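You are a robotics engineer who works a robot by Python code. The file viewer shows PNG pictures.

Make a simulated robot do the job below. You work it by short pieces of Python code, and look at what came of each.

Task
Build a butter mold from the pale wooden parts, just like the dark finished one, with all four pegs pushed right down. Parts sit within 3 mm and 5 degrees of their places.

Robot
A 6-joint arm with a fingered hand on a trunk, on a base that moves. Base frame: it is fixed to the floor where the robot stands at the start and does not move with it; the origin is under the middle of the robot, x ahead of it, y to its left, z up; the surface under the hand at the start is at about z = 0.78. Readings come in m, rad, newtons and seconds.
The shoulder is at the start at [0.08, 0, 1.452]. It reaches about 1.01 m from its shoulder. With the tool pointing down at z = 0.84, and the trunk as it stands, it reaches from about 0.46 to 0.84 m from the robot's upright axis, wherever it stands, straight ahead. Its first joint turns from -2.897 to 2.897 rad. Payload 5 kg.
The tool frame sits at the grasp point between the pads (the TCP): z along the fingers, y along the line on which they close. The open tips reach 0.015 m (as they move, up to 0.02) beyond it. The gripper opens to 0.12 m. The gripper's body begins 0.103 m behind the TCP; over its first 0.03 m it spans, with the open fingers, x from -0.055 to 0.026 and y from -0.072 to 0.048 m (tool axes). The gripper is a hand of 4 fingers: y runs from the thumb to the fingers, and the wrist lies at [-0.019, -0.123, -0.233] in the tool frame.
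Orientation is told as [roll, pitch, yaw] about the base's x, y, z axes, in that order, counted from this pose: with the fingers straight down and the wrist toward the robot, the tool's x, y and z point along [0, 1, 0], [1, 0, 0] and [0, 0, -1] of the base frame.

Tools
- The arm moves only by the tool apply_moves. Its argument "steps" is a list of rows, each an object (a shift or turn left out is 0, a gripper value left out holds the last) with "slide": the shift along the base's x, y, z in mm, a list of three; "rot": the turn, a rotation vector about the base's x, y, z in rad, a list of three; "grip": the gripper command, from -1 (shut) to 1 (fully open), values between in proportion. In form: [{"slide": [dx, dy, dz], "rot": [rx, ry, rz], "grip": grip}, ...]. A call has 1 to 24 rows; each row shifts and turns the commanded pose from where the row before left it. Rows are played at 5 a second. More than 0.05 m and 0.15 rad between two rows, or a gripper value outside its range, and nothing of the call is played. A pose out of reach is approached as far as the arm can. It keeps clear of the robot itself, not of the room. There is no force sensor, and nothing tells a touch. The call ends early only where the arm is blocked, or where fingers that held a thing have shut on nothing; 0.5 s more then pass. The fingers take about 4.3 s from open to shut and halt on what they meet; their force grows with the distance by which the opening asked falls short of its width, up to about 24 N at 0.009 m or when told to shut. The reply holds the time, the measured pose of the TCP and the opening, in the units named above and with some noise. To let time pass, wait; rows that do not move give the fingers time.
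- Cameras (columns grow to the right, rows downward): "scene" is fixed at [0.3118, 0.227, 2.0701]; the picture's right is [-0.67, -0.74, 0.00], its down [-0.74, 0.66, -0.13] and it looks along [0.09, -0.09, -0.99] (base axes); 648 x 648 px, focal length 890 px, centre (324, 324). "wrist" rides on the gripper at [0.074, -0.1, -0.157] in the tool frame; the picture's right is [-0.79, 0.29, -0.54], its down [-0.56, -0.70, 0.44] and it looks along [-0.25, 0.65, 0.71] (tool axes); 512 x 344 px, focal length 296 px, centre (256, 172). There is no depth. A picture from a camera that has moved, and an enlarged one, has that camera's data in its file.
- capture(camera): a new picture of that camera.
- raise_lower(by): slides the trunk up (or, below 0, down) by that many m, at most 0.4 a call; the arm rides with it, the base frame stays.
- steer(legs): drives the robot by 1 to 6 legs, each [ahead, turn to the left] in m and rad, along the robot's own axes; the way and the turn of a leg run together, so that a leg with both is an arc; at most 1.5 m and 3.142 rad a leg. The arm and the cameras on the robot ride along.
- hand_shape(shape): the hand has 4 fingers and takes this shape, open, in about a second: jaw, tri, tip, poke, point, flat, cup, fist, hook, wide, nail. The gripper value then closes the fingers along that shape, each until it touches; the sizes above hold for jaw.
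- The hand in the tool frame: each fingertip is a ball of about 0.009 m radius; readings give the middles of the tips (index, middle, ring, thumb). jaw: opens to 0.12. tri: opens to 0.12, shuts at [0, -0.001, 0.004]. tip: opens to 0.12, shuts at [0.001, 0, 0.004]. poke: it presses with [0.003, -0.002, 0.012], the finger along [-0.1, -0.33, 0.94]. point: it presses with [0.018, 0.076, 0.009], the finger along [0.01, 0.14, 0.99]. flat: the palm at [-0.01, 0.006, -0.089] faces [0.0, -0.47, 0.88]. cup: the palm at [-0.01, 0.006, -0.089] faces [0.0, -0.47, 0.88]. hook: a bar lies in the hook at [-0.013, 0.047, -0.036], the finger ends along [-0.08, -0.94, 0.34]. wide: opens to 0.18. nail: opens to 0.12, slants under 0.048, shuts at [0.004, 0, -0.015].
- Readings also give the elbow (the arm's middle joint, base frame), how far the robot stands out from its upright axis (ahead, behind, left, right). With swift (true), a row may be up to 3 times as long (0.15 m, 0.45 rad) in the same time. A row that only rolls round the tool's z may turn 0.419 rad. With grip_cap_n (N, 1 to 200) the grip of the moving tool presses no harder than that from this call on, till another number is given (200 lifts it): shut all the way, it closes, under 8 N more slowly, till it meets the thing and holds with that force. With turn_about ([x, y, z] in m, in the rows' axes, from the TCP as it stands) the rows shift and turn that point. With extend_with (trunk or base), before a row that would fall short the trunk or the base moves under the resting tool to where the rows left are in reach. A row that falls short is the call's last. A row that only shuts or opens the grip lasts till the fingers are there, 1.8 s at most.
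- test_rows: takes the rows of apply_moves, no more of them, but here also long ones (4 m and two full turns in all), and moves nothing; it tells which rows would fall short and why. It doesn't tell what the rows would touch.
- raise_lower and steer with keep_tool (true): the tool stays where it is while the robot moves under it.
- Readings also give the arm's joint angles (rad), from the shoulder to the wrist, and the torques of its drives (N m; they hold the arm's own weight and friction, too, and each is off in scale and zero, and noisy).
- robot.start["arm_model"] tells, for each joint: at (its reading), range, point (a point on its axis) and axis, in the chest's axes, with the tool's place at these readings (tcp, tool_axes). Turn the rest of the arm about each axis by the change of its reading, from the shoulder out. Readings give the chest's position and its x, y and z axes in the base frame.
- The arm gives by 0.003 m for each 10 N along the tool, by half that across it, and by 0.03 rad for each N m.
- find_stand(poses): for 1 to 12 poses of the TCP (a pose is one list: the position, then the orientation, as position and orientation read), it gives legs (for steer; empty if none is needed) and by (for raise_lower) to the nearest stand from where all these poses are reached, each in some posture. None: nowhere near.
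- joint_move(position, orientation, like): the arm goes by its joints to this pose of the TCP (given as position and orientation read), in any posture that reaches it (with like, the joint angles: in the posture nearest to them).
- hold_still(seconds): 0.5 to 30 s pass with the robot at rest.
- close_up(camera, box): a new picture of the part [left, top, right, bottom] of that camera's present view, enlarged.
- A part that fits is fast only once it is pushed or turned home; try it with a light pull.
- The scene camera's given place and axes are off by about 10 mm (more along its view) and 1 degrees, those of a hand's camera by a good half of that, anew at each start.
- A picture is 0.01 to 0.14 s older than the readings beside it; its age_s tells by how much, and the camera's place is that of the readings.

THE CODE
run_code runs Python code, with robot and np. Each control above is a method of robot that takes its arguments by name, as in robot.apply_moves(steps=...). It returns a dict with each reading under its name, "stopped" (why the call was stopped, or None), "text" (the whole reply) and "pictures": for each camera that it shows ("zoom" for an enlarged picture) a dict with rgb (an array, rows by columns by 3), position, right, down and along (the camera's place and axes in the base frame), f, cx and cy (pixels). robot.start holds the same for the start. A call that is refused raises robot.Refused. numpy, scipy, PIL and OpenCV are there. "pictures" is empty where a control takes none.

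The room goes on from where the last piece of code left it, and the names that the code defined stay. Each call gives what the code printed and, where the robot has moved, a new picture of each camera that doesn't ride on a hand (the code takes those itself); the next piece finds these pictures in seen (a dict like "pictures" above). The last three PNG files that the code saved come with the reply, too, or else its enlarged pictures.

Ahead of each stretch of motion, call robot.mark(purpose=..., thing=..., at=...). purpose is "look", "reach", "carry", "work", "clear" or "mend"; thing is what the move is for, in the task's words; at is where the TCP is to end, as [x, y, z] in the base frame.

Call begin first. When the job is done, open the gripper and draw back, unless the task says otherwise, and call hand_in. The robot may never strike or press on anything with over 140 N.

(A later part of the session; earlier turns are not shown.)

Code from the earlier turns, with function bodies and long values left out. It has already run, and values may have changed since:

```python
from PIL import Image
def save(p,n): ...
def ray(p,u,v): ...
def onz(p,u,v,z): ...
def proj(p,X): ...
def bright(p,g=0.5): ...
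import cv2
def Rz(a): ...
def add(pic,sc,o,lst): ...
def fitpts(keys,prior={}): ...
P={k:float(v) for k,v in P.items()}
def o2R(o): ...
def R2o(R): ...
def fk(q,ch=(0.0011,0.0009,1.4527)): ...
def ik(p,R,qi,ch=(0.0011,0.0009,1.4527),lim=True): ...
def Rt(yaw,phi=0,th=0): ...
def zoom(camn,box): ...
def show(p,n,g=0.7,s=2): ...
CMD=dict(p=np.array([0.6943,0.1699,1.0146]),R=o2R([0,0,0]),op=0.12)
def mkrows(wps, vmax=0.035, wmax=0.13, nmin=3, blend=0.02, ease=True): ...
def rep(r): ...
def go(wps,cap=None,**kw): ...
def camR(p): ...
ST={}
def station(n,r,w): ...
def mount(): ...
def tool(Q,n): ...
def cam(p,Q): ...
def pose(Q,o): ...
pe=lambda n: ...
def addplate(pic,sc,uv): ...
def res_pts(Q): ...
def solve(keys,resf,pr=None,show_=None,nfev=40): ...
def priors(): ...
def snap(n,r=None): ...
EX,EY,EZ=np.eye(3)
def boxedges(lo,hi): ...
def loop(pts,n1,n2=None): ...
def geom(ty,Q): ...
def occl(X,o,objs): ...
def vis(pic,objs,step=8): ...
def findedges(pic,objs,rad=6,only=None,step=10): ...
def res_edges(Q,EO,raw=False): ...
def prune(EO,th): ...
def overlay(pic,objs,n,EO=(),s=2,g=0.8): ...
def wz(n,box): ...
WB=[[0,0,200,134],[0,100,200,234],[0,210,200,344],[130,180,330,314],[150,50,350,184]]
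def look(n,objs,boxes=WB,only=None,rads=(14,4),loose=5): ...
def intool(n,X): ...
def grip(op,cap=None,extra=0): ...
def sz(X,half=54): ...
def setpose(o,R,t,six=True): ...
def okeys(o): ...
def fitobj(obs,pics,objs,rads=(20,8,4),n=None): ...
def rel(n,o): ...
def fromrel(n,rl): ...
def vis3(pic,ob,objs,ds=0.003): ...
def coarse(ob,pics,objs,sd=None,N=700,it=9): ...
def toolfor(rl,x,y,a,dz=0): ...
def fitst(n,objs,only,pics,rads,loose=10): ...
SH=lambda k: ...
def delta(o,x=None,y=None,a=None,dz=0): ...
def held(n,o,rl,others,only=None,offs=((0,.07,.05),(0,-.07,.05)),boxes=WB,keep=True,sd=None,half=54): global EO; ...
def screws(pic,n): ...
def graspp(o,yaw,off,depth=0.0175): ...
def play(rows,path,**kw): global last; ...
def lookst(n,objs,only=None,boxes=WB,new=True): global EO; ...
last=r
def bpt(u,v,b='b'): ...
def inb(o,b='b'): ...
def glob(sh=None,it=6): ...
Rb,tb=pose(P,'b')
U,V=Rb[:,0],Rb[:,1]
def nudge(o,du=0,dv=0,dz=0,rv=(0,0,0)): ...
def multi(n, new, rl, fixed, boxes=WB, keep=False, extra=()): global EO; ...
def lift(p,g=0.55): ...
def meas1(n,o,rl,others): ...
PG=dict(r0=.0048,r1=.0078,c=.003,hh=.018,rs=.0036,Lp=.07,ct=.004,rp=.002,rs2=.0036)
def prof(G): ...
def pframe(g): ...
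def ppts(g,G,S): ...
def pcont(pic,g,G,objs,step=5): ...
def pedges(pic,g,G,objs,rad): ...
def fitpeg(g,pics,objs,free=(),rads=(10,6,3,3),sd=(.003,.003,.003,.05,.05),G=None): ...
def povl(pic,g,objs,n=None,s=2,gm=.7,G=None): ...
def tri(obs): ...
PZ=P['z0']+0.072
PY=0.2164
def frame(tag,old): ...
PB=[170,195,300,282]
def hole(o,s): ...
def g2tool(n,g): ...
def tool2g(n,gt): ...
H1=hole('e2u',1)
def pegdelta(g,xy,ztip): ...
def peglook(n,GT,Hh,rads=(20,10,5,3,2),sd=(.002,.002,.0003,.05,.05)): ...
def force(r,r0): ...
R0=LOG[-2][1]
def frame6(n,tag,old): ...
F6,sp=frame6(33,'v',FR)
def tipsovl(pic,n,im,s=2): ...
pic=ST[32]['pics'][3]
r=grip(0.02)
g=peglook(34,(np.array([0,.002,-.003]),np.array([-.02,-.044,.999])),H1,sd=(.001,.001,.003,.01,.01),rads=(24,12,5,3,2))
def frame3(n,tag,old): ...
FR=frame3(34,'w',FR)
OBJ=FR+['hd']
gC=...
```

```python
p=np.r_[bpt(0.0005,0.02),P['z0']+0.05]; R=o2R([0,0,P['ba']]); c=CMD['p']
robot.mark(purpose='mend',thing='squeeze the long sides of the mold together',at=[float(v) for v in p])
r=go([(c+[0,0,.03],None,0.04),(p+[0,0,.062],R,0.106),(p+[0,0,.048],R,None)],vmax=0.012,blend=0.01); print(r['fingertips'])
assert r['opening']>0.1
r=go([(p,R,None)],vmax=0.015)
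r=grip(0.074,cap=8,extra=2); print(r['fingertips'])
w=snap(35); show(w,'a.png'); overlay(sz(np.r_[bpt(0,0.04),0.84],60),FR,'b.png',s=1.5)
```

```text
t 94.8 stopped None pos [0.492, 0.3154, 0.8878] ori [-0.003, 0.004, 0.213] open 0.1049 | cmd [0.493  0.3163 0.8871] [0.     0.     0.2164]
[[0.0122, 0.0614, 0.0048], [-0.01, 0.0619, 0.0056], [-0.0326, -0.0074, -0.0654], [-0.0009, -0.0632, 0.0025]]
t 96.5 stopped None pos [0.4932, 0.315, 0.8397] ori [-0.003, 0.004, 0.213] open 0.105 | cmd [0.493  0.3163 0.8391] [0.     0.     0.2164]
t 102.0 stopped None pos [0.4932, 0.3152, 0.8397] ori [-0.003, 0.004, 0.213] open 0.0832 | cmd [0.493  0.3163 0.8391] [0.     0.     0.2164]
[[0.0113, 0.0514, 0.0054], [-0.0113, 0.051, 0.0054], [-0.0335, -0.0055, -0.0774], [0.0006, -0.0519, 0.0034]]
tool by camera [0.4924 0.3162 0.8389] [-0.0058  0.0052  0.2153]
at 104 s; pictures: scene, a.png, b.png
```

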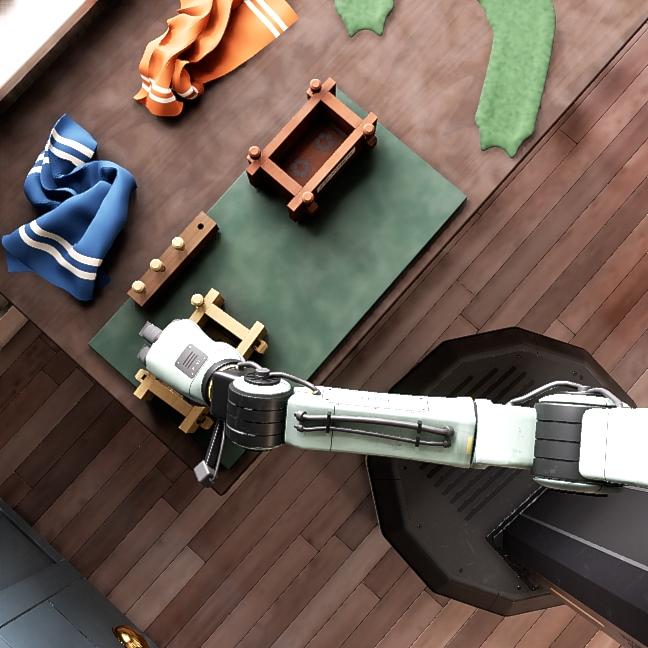

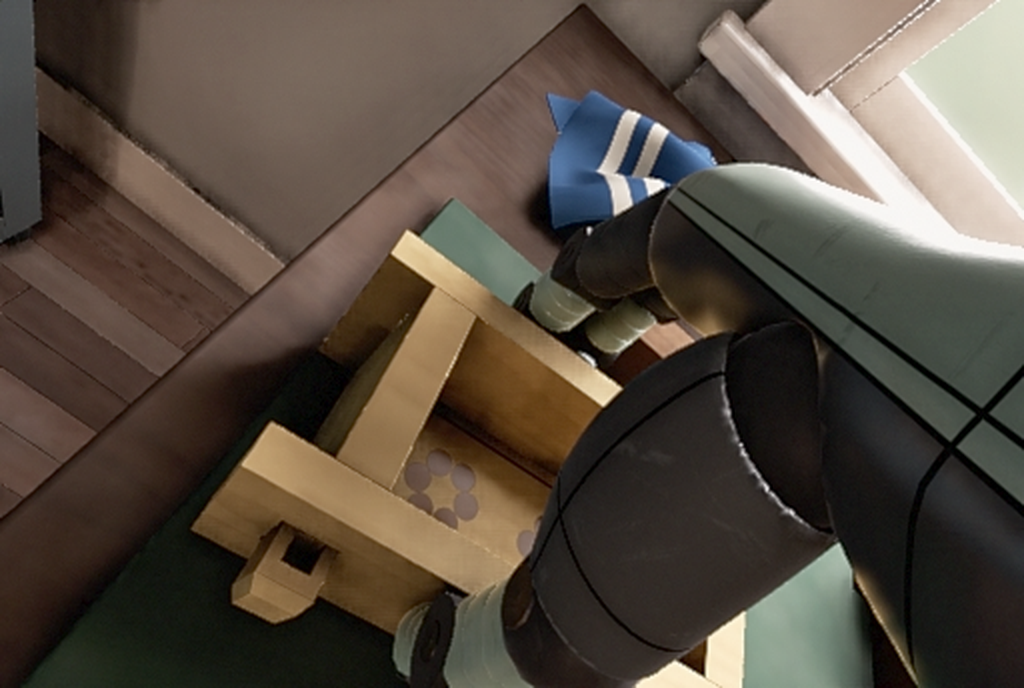

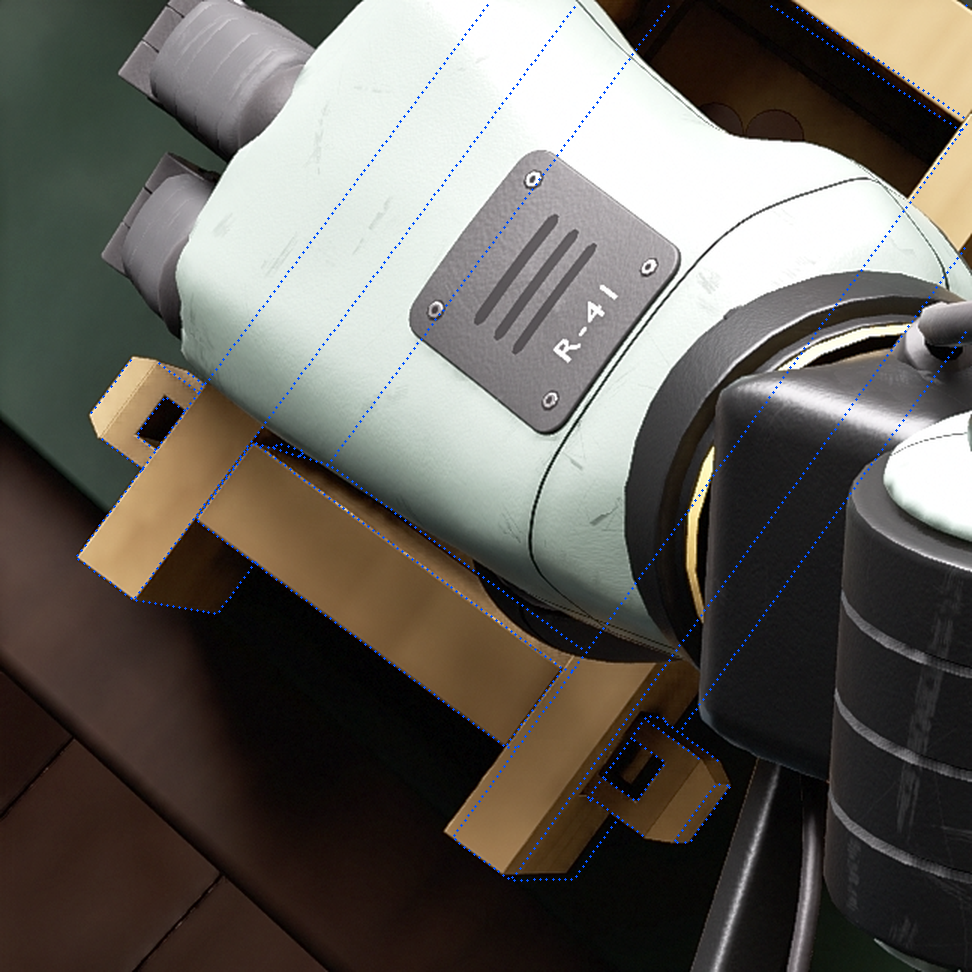

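```python
robot.mark(purpose='clear',thing='frame of the mold',at=[float(v) for v in CMD['p']+[0,0,.05]])
r=grip(0.099)
def pegpose(k):
    R=o2R([0,0,PY]); return np.array([P[f'p{k}x'],P[f'p{k}y'],PZ-0.0028])-R[:,1]*0.0022+[.0005,.001,.0003],R
p,R=pegpose('C'); c=CMD['p']
robot.mark(purpose='reach',thing='second peg',at=[float(v) for v in p])
r=go([(c+[0,0,.052],None,None),(c+[.025,-.018,.075],None,0.075),(p+[0,0,.055],R,0.026),(p,R,None)],vmax=0.019,blend=0.014); print(r['fingertips'])
def atpeg(n,k,tag=None):
    global FR,OBJ
    w=snap(n); ps=[lift(wz(n,b)) for b in WB]; ST[n]['pics']=ps
    fitst(n,OBJ,None,[lift(w)],(5,3),1.5)
    if tag: FR=frame3(n,tag,FR); OBJ=FR+['hd']
    else: fitst(n,OBJ,None,ps,(5,3),1)
    zp=wz(n,PB); g=fitpeg([P[f'p{k}x'],P[f'p{k}y'],PZ,0,0],[zp],['hd'],sd=(.002,.002,.0002,.01,.01))
    print('peg top in tool',intool(n,g[:3]),'tool-cmd',tool(P,n)[1]-CMD['p']); povl(zp,g,OBJ,'a.png'); return g
FR=['s1u','s2u','e1u','e2u']; OBJ=FR+['hd']
g=atpeg(36,'C','A'); overlay(sz(np.r_[bpt(0,0),0.84],80),FR,'b.png',s=1.8)
```

```text
t 105.7 stopped None pos [0.4934, 0.3151, 0.8399] ori [-0.003, 0.002, 0.213] open 0.0991 | cmd [0.493  0.3163 0.8391] [0.     0.     0.2164]
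t 109.8 stopped None pos [0.6355, 0.2135, 0.8597] ori [-0.003, 0.004, 0.213] open 0.0276 | cmd [0.6356 0.215  0.8586] [0.     0.     0.2164]
[[0.0106, 0.0222, 0.0049], [-0.0109, 0.0222, 0.0035], [-0.0333, -0.0088, -0.0652], [0.0008, -0.0231, 0.0038]]
tool by camera [0.6357 0.2137 0.859 ] [-0.0054  0.0034  0.2138]
n 105 rms 0.44 d36_0=-0.1(0.1) d36_1=0.1(0.2) d36_2=0.3(0.3) d36_3=1.9(2.2) d36_4=2.7(1.5) d36_5=2.2(1.8)
n 1309 rms 0.64 s1Ax=534.0(0.0) s1Ay=304.6(0.0) s1Aa=-2923.2(0.3) s2Ax=459.7(0.0) s2Ay=288.6(0.0) s2Aa=218.2(0.3) e1Ax=483.1(0.0) e1Ay=358.5(0.0) e1Aa=218.3(0.4) e2Ax=510.5(0.0) e2Ay=234.8(0.0) e2Aa=216.1(0.8) d36_0=0.0(0.1) d36_1=0.3(0.1) d36_2=-0.2(0.1) d36_3=1.4(1.3) d36_4=5.1(0.7) d36_5=2.4(0.8)
s1A in b [38.0602 -0.1785  0.    ] da -3.1396 tilt 0 0
s2A in b [-37.9145   0.1557   0.    ] da 0.0018 tilt 0 0
e1A in b [-0.0579 63.3452  0.    ] da 0.0019 tilt 0 0
e2A in b [  0.1603 -63.3526   0.    ] da -0.0002 tilt 0 0
e1A 1 hole centre from the outer face: 4.29
e1A -1 hole centre from the outer face: 4.31
e2A 1 hole centre from the outer face: 4.26
e2A -1 hole centre from the outer face: 4.32
peg [ 0.6374  0.2143  0.8612 -0.0081  0.0022] sd [0.0001 0.0001 0.0002 0.0034 0.0021] n 128 med 0.35 {}
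peg top in tool [-0.0002  0.0016 -0.0025] tool-cmd [ 0.0002 -0.001   0.0001]
at 110 s; pictures: scene, a.png, b.png
```

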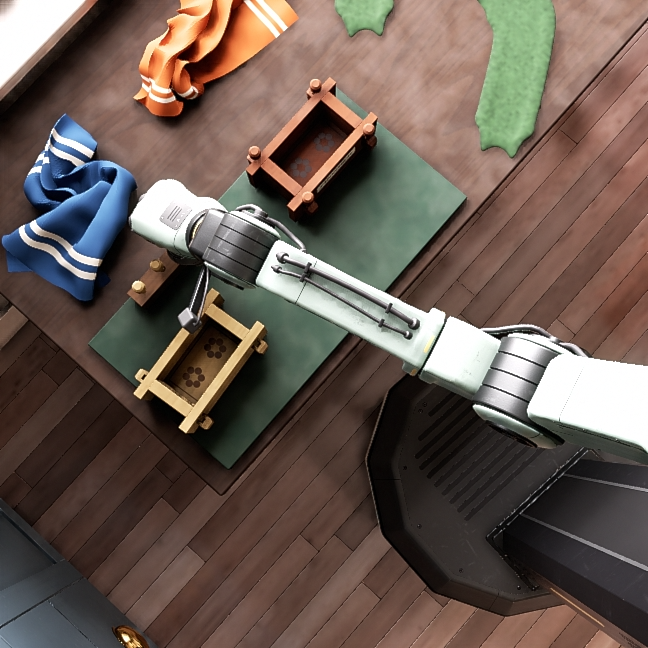

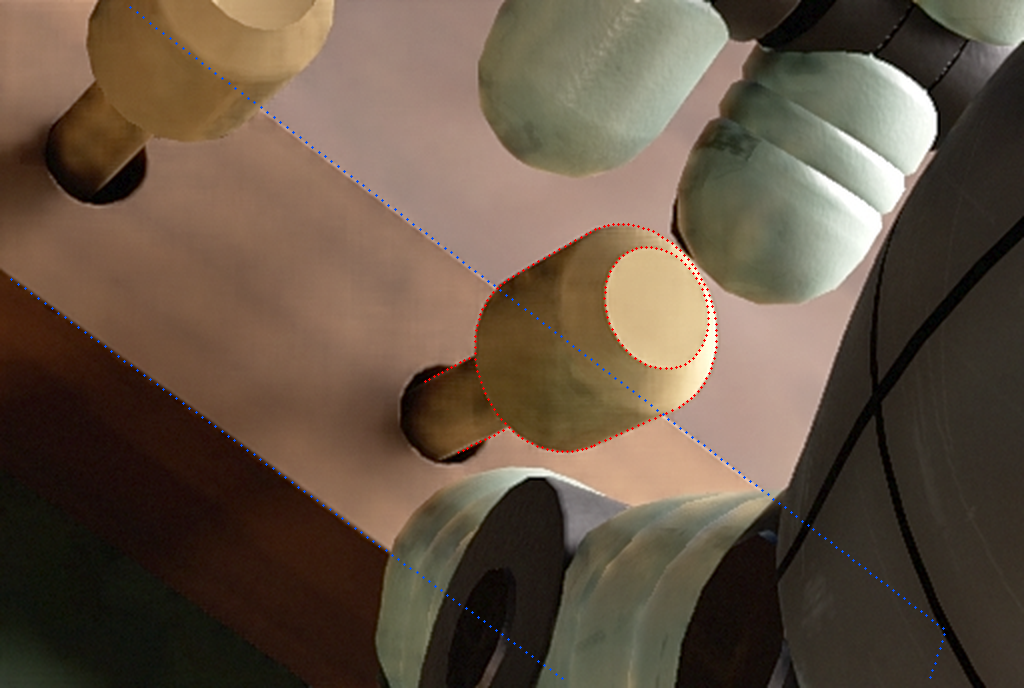

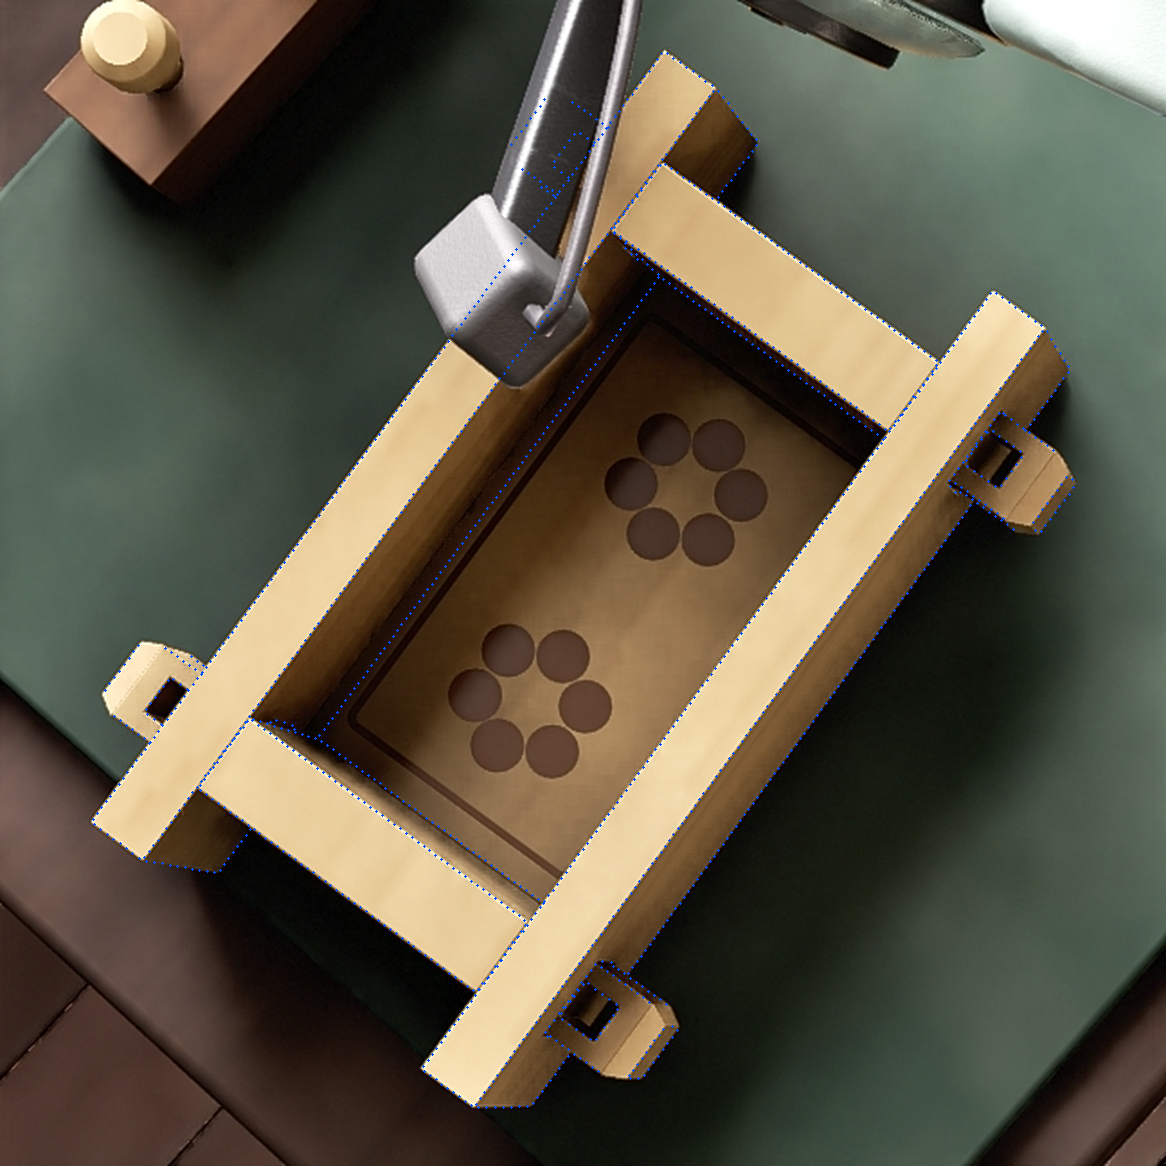

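```python
GT0=(np.array([0.0003,.0026,-.003]),np.array([-.005,-.025,.9997]))
def carrypeg(Hh,name,zc=0.092):
    r=grip(0,cap=8,extra=1); ft=np.array(r['fingertips']); print(ft)
    assert 0.0225<(ft[0,1]+ft[1,1])/2-ft[3,1]<0.03
    c=CMD['p']; robot.mark(purpose='carry',thing=name,at=[float(Hh[0]),float(Hh[1]),float(P['z0']+.089)])
    p=np.r_[Hh[:2]-U[:2]*0.001+[0,.001],c[2]+0.077]; d=(p-c)*[1,1,0]; d/=np.linalg.norm(d)
    return go([(c+[0,0,.055],None,None),(c+d*.02+[0,0,zc],None,None),(np.r_[p[:2]-d[:2]*.012,c[2]+zc],None,None),(p,None,None)],vmax=0.02,blend=0.012)
H2=hole('e2A',-1); r=carrypeg(H2,'second peg')
g=peglook(37,GT0,H2)
```

```text
t 111.9 stopped None pos [0.6354, 0.2136, 0.8598] ori [-0.003, 0.002, 0.213] open 0.0091 | cmd [0.6356 0.215  0.8586] [0.     0.     0.2164]
[[ 0.0118  0.0128  0.0056]
 [-0.0117  0.0125  0.0041]
 [-0.0335 -0.0083 -0.0743]
 [-0.0004 -0.0137  0.0027]]
t 115.3 stopped None pos [0.4626, 0.2244, 0.9363] ori [-0.003, 0.002, 0.213] open 0.009 | cmd [0.4625 0.2252 0.9356] [0.     0.     0.2164]
tool by camera [0.4621 0.2253 0.9359] [-0.0059  0.0036  0.2149]
n 252 rms 1.08 d37_0=1.4(0.2) d37_1=-0.7(0.3) d37_2=-0.3(0.3) d37_3=-3.2(2.6) d37_4=0.4(1.5) d37_5=-2.4(1.1)
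n 979 rms 0.56 d37_0=1.2(0.1) d37_1=-1.0(0.1) d37_2=-0.4(0.1) d37_3=0.8(0.8) d37_4=-1.7(0.5) d37_5=-1.3(0.3)
peg [ 0.4662  0.2251  0.9379 -0.0341 -0.0412] sd [0.0001 0.     0.0002 0.0008 0.0004] n 377 med 0.60 {}
in tool [ 0.0002  0.003  -0.0024] [-0.0275 -0.0402  0.9988] tool-cmd [ 0.0009 -0.001  -0.0001] 
top-hole [  2.8516   0.0382 148.7574] tip-hole [-0.1647 -2.3206 77.1597]
at 115 s; pictures: scene, a.png
```

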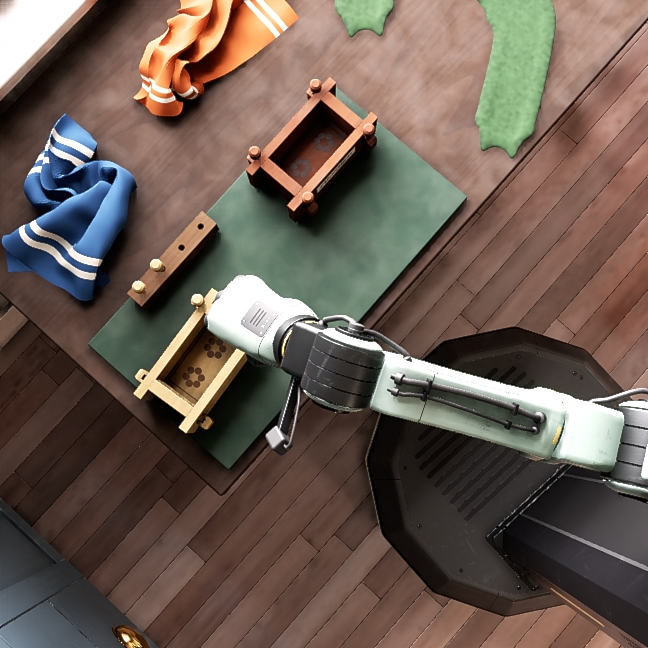

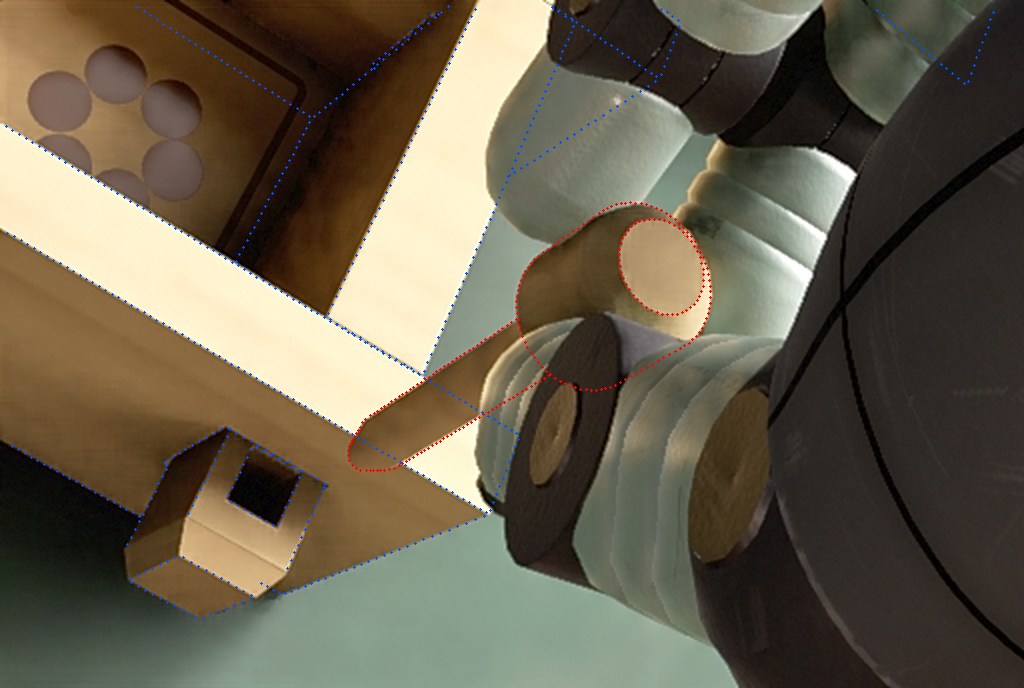

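```python
GT=g2tool(37,g)
p1,R=pegdelta(g,H2-U*.0005,0.073); p,R=pegdelta(g,H2-U*.0003,0.053)
r=go([(p1,R,None),(p,R,None)],vmax=0.006,blend=0.002)
g=peglook(38,GT,H2); povl(ST[38]['zp'][0],g,OBJ,'b.png',gm=.6)
```

```text
t 117.0 stopped None pos [0.4594, 0.2246, 0.9124] ori [0.035, -0.036, 0.214] open 0.009 | cmd [0.4595 0.2246 0.9115] [ 0.0329 -0.0421  0.2157]
tool by camera [0.4596 0.2224 0.9127] [ 0.0316 -0.035   0.2153]
n 243 rms 0.92 d38_0=-0.2(0.2) d38_1=1.8(0.2) d38_2=-0.7(0.3) d38_3=-0.2(2.1) d38_4=0.5(1.4) d38_5=-1.1(1.1)
n 975 rms 0.46 d38_0=-0.1(0.1) d38_1=1.8(0.1) d38_2=-1.2(0.1) d38_3=2.0(0.8) d38_4=0.4(0.5) d38_5=-0.8(0.3)
peg [ 0.4622  0.2249  0.914  -0.0029  0.0094] sd [0.0001 0.     0.0001 0.0007 0.0004] n 367 med 0.47 {}
in tool [ 0.0002  0.0028 -0.0024] [-0.0237 -0.0358  0.9991] tool-cmd [ 0.     -0.0004  0.0001] 
top-hole [ -1.1361   0.6629 124.8612] tip-hole [-1.1916  1.3686 53.1647]
at 117 s; pictures: scene, a.png, b.png
```

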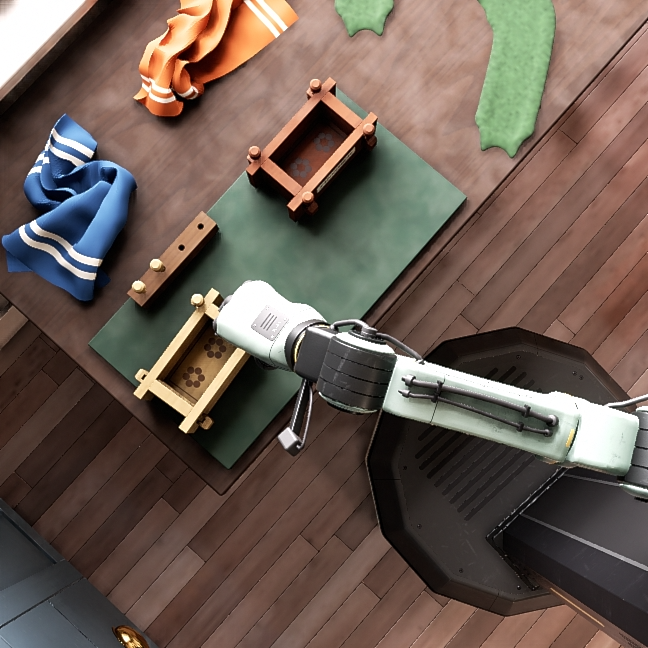

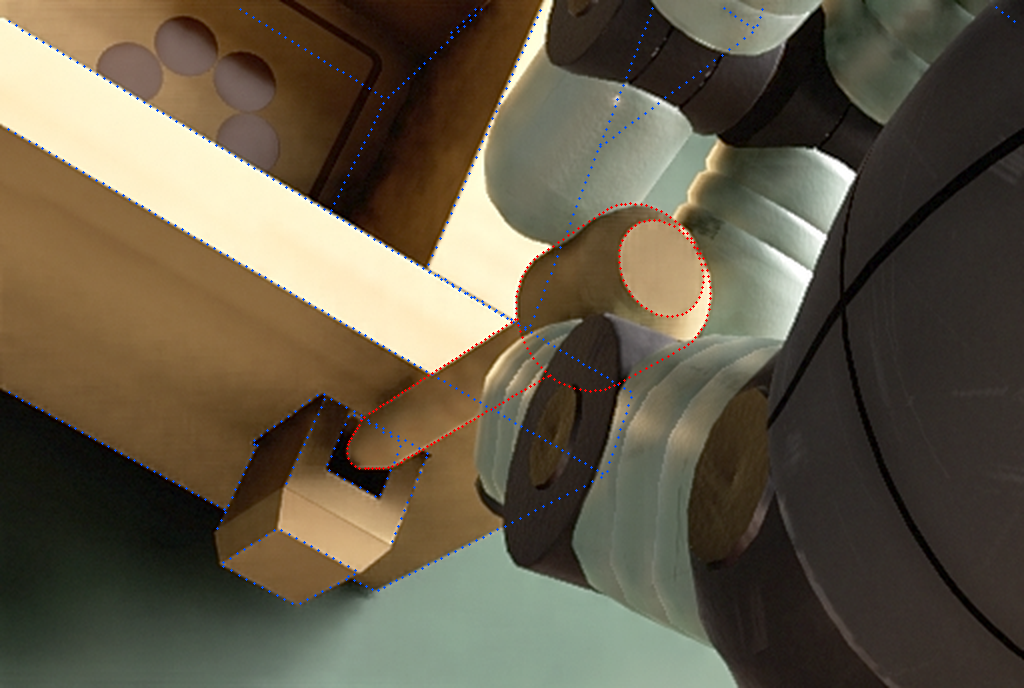

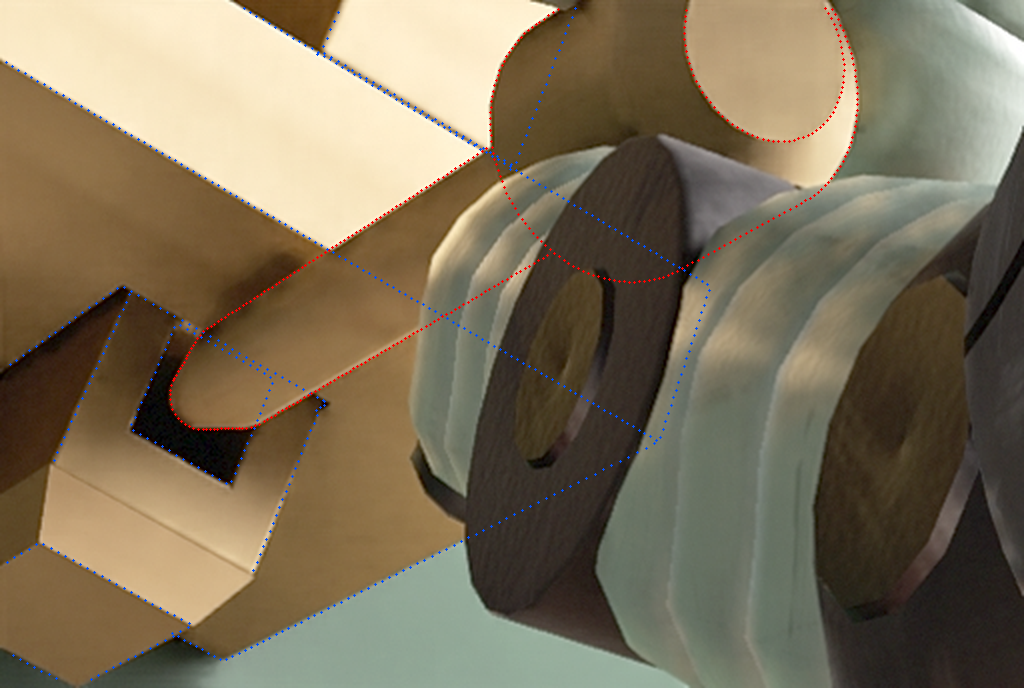

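```python
def insert(n,g,Hh,name):
    GT=g2tool(n,g); zt=pframe(g)[0][2]-PG['Lp']-P['z0']
    ze=0.8778-GT[0][2]-PG['Lp']-P['z0']
    p1,R=pegdelta(g,Hh,zt-0.003); p,R=pegdelta(g,Hh,ze)
    robot.mark(purpose='work',thing=name+' into its hole',at=[float(v) for v in p]); r0=last
    r=go([(p1,R,None),(p,R,None)],vmax=0.005,blend=0.001); print(r['fingertips'],force(r,r0)[0])
    return peglook(n+1,GT,Hh,sd=(.002,.002,.001,.01,.01))
g=insert(38,g,H2,'second peg')
```

```text
t 119.2 stopped None pos [0.4607, 0.224, 0.8768] ori [0.027, -0.039, 0.216] open 0.009 | cmd [0.4607 0.2242 0.8776] [ 0.0231 -0.0428  0.2161]
[[0.011, 0.0127, 0.0052], [-0.0117, 0.0125, 0.0041], [-0.0328, -0.0047, -0.078], [-0.0004, -0.0137, 0.0027]] [ 0.5812  0.0753 -0.3582]
tool by camera [0.4612 0.2233 0.8779] [ 0.0245 -0.0403  0.2145]
n 254 rms 0.87 d39_0=-0.6(0.1) d39_1=0.4(0.1) d39_2=-1.0(0.2) d39_3=1.3(1.8) d39_4=-0.2(1.3) d39_5=-0.1(1.1)
n 944 rms 0.60 d39_0=-0.6(0.0) d39_1=0.4(0.0) d39_2=-0.8(0.1) d39_3=0.7(0.7) d39_4=0.9(0.4) d39_5=-0.2(0.3)
peg [ 0.4629  0.2245  0.88   -0.0002  0.0021] sd [0.0001 0.     0.0001 0.0017 0.0009] n 238 med 0.49 {}
in tool [ 0.0004  0.0026 -0.0028] [-0.0233 -0.0393  0.999 ] tool-cmd [-0.0002 -0.0005 -0.0006] 
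top-hole [-0.4872  0.1662 90.8244] tip-hole [-0.4714  0.3186 19.1246]
at 119 s; pictures: scene, a.png
```

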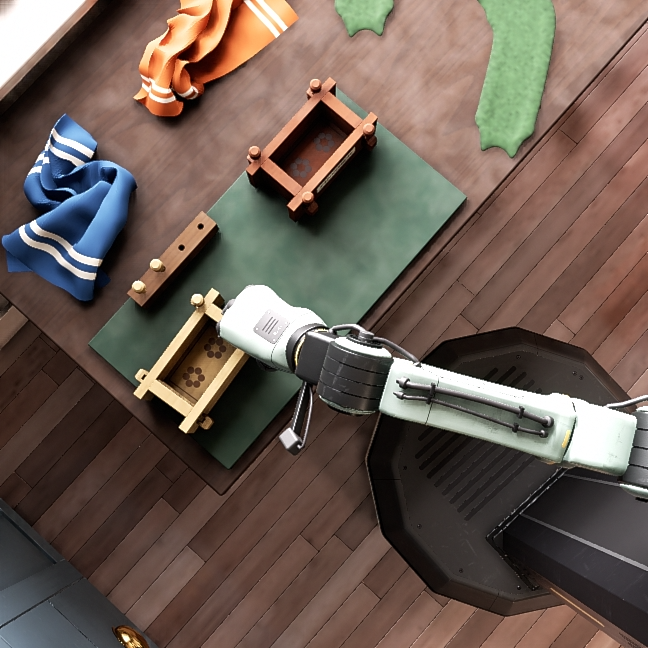

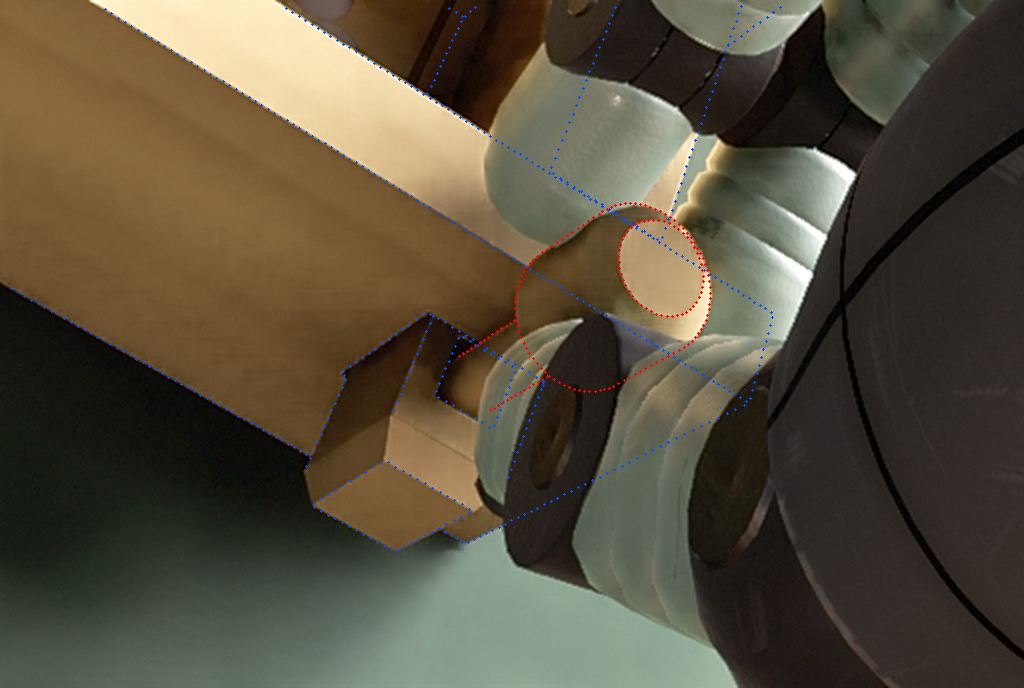

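```python
def release(n,g,Hh,name):
    robot.mark(purpose='clear',thing=name,at=[float(v) for v in CMD['p']+[0,0,.035]])
    grip(0.024); g=g.copy(); g[2]=P['z0']+.086
    g=peglook(n,g2tool(n-1,g),Hh,sd=(.001,.001,.002,.01,.01)); import shutil; shutil.copy('a.png','c.png'); return g
gB=fitpeg([P['pBx']+.001,P['pBy']+.001,PZ,-.02,-.02],[sz([P['pBx'],P['pBy'],PZ])],['hd'],sd=(.003,.003,.0001,.03,.03),rads=(10,6,4,3)); print('B lean',gB[:2]-[P['pBx'],P['pBy']])
g=release(40,g,H2,'second peg')
assert abs(g[2]-P['z0']-.086)<.0012
def topeg(k,name,sh=(0,0,0)):
    p,R=pegpose(k); p=p+np.array(sh)-U*.0004; c=CMD['p']
    robot.mark(purpose='reach',thing=name,at=[float(v) for v in p])
    return go([(c+[0,0,.036],None,0.026),(p+[0,0,.052],R,None),(p,R,None)],vmax=0.022,blend=0.014)
r=topeg('B','third peg',np.r_[(gB[:2]-[P['pBx'],P['pBy']])*.35,0])
P['pBx'],P['pBy']=map(float,gB[:2]); g=atpeg(41,'B')
```

```text
peg [ 0.634   0.2565  0.8611 -0.0281 -0.0426] sd [0.     0.     0.0001 0.0052 0.0045] n 71 med 0.38 {}
B lean [0.0017 0.0024]
t 120.8 stopped None pos [0.4607, 0.224, 0.8769] ori [0.024, -0.043, 0.214] open 0.0251 | cmd [0.4607 0.2242 0.8776] [ 0.0231 -0.0428  0.2161]
tool by camera [0.4611 0.2233 0.878 ] [ 0.0247 -0.0406  0.2147]
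n 265 rms 1.02 d40_0=-0.7(0.1) d40_1=0.5(0.1) d40_2=-1.2(0.2) d40_3=0.5(1.8) d40_4=-1.9(1.3) d40_5=-1.5(1.1)
n 955 rms 0.59 d40_0=-0.6(0.0) d40_1=0.4(0.0) d40_2=-1.0(0.1) d40_3=0.7(0.7) d40_4=0.5(0.4) d40_5=-0.6(0.4)
peg [0.4628 0.2246 0.8752 0.009  0.0045] sd [0.0001 0.     0.0001 0.0015 0.0008] n 327 med 0.47 {}
in tool [0.0004 0.0023 0.0019] [-0.023  -0.0305  0.9993] tool-cmd [-0.0002 -0.0005 -0.0006] 
top-hole [-0.6264  0.3308 86.0889] tip-hole [ 0.0739  0.5091 14.3926]
t 124.0 stopped None pos [0.6306, 0.2531, 0.8577] ori [0.001, 0.0, 0.22] open 0.0265 | cmd [0.6308 0.2554 0.8586] [0.     0.     0.2164]
tool by camera [0.6316 0.2535 0.8583] [ 0.0018 -0.001   0.2207]
n 70 rms 0.46 d41_0=-0.8(0.1) d41_1=0.7(0.2) d41_2=-0.3(0.3) d41_3=0.9(2.2) d41_4=0.1(2.2) d41_5=0.0(1.5)
n 250 rms 0.43 d41_0=-0.8(0.1) d41_1=0.6(0.1) d41_2=-0.5(0.1) d41_3=0.2(1.5) d41_4=1.9(0.6) d41_5=-1.0(0.6)
peg [ 0.6341  0.2563  0.8611 -0.0284 -0.0346] sd [0.0001 0.0001 0.0002 0.0036 0.0019] n 130 med 0.45 {}
peg top in tool [ 0.0016  0.0036 -0.0033] tool-cmd [ 0.0001 -0.0013 -0.0008]
at 124 s; pictures: scene, c.png, a.png
```

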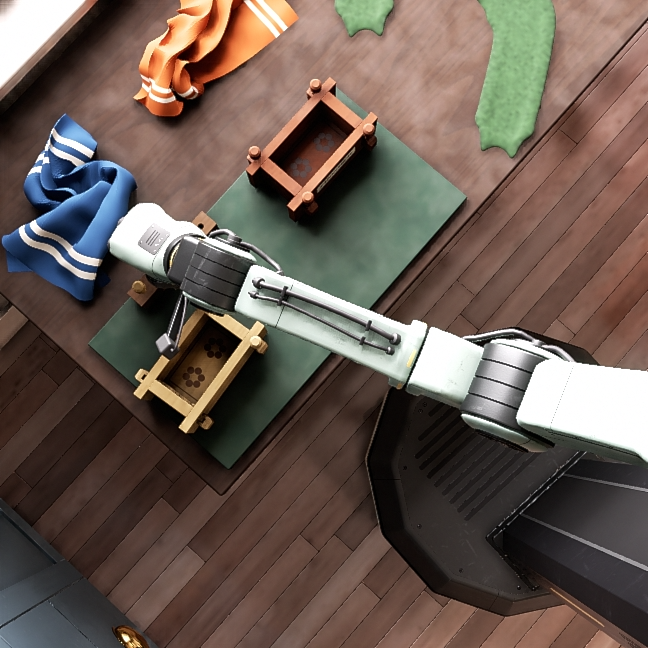

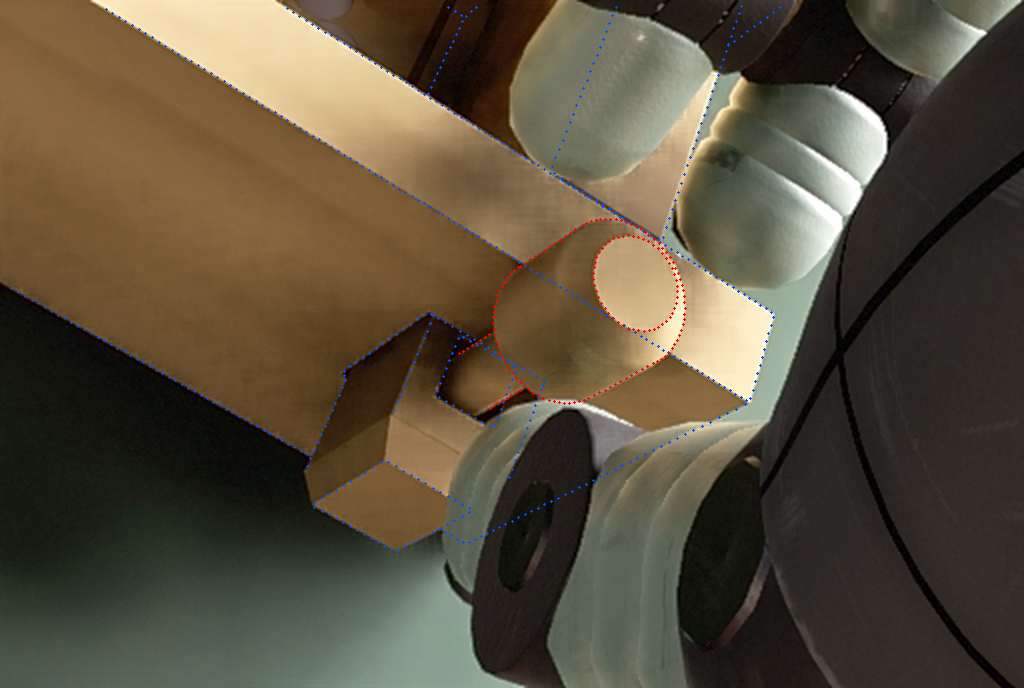

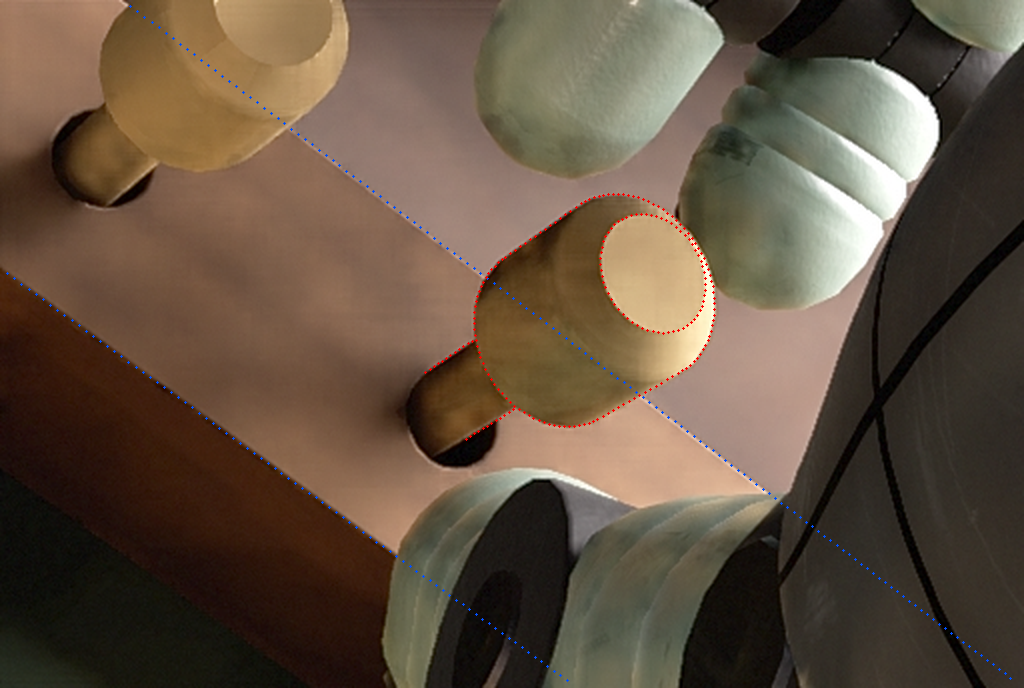

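```python
GT0=(np.array([0.0003,.0027,-.0033]),np.array([-.015,-.035,.9993]))
H3=hole('e1A',-1); r=carrypeg(H3,'third peg')
g=peglook(42,GT0,H3)
```

```text
t 126.1 stopped None pos [0.6307, 0.2531, 0.8578] ori [0.001, -0.002, 0.221] open 0.0078 | cmd [0.6308 0.2554 0.8586] [0.     0.     0.2164]
[[ 0.0107  0.0078  0.0038]
 [-0.0119  0.0121  0.0056]
 [-0.0332 -0.0075 -0.0738]
 [ 0.0011 -0.0142  0.0036]]
t 130.1 stopped None pos [0.4354, 0.3484, 0.9355] ori [-0.004, 0.003, 0.217] open 0.0077 | cmd [0.4351 0.3488 0.9356] [0.     0.     0.2164]
tool by camera [0.4355 0.3468 0.935 ] [-0.0066  0.0034  0.2182]
n 96 rms 1.13 d42_0=0.2(0.3) d42_1=0.9(0.2) d42_2=-0.4(0.4) d42_3=2.8(1.8) d42_4=-0.5(1.9) d42_5=-0.3(1.3)
n 365 rms 0.59 d42_0=0.3(0.1) d42_1=1.1(0.1) d42_2=-0.6(0.1) d42_3=0.9(0.6) d42_4=0.0(0.7) d42_5=0.3(0.5)
peg [ 0.4376  0.3461  0.9377 -0.0208  0.0143] sd [0.0001 0.     0.0001 0.0008 0.0005] n 350 med 0.59 {}
in tool [-0.0021  0.0014 -0.0032] [ 0.0242 -0.014   0.9996] tool-cmd [ 0.0007 -0.001  -0.0012] 
top-hole [  1.0699  -2.227  148.5445] tip-hole [-0.1683 -0.9017 76.8674]
at 130 s; pictures: scene, a.png
```

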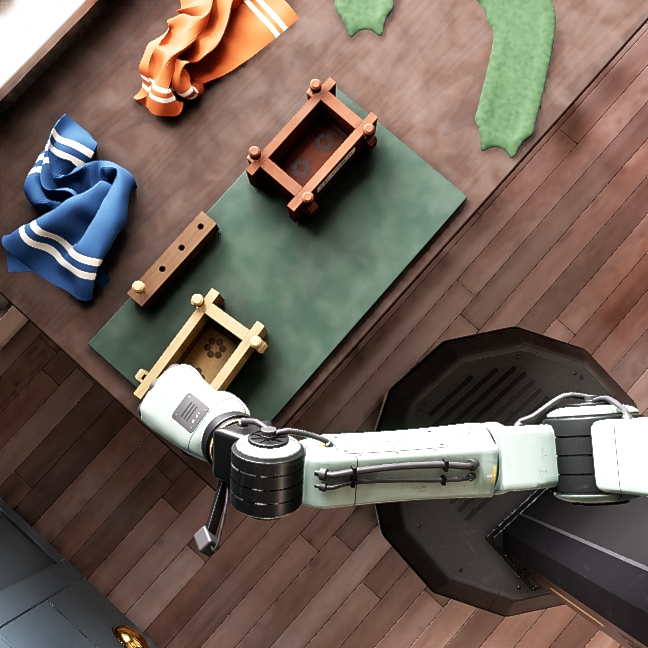

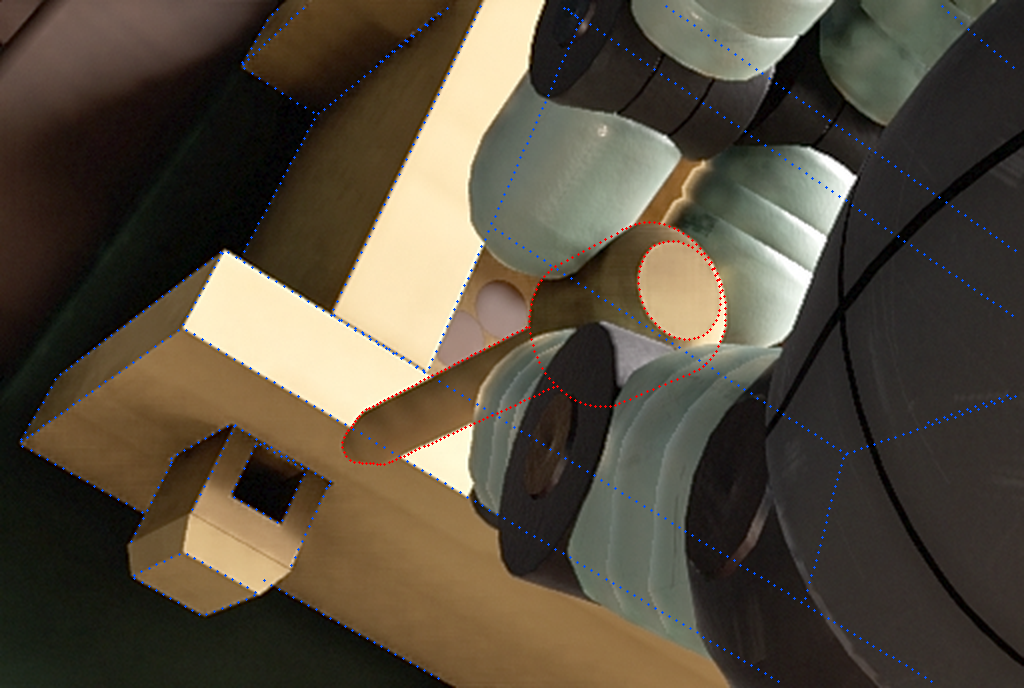

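```python
GT=g2tool(42,g)
p1,R=pegdelta(g,H3-U*.0003,0.073); p,R=pegdelta(g,H3-U*.0001,0.053)
r=go([(p1,R,None),(p,R,None)],vmax=0.006,blend=0.002)
g=peglook(43,GT,H3); povl(ST[43]['zp'][0],g,OBJ,'b.png',gm=.6)
t,a,_,_=pframe(g); assert np.linalg.norm((t+a*PG['Lp']-H3)[:2])<.0018
g=insert(43,g,H3,'third peg')
```

```text
t 131.7 stopped None pos [0.4331, 0.3502, 0.9108] ori [-0.018, -0.017, 0.216] open 0.0077 | cmd [0.4335 0.3507 0.9117] [-0.0185 -0.0173  0.2166]
tool by camera [0.4327 0.3486 0.9119] [-0.0205 -0.0155  0.2184]
n 96 rms 0.97 d43_0=1.4(0.2) d43_1=1.3(0.2) d43_2=-0.9(0.3) d43_3=2.0(1.6) d43_4=-0.6(1.9) d43_5=0.0(1.3)
n 350 rms 0.80 d43_0=1.3(0.1) d43_1=1.4(0.1) d43_2=-0.7(0.1) d43_3=0.3(0.7) d43_4=-0.8(0.7) d43_5=0.7(0.5)
peg [0.4356 0.3482 0.9145 0.0012 0.0048] sd [0.0001 0.     0.0001 0.0007 0.0005] n 339 med 0.60 {}
in tool [-0.0021  0.0013 -0.0032] [ 0.0249 -0.0141  0.9996] tool-cmd [ 0.0004 -0.0007 -0.0005] 
top-hole [ -0.3625   0.2824 125.3634] tip-hole [-0.2056  0.6027 53.6643]
t 133.8 stopped None pos [0.432, 0.3505, 0.8776] ori [-0.022, -0.011, 0.218] open 0.0055 | cmd [0.4339 0.3505 0.8782] [-0.023  -0.0151  0.2166]
[[0.0119, 0.0081, 0.0047], [-0.0125, 0.012, 0.0054], [-0.0327, -0.0054, -0.078], [-0.0008, -0.0153, 0.0031]] [ 0.134   0.402  -1.1503]
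tool by camera [0.4349 0.3499 0.8769] [-0.0229 -0.0078  0.2203]
n 95 rms 1.34 d44_0=-0.8(0.2) d44_1=-0.1(0.1) d44_2=0.7(0.3) d44_3=0.8(1.6) d44_4=-1.5(1.9) d44_5=-0.9(1.2)
n 261 rms 0.79 d44_0=-0.8(0.1) d44_1=-0.0(0.1) d44_2=0.7(0.1) d44_3=-1.3(0.8) d44_4=-2.2(0.8) d44_5=-1.6(0.5)
peg [0.4355 0.3481 0.8808 0.0339 0.0227] sd [0.0002 0.0001 0.0003 0.0026 0.0015] n 208 med 1.00 {}
in tool [-0.0021  0.001  -0.0031] [0.0394 0.0284 0.9988] tool-cmd [ 0.0002 -0.0007 -0.0006] 
top-hole [-0.546   0.1815 91.6275] tip-hole [ 2.1785  1.2508 19.9873]
at 134 s; pictures: scene, b.png, a.png
```

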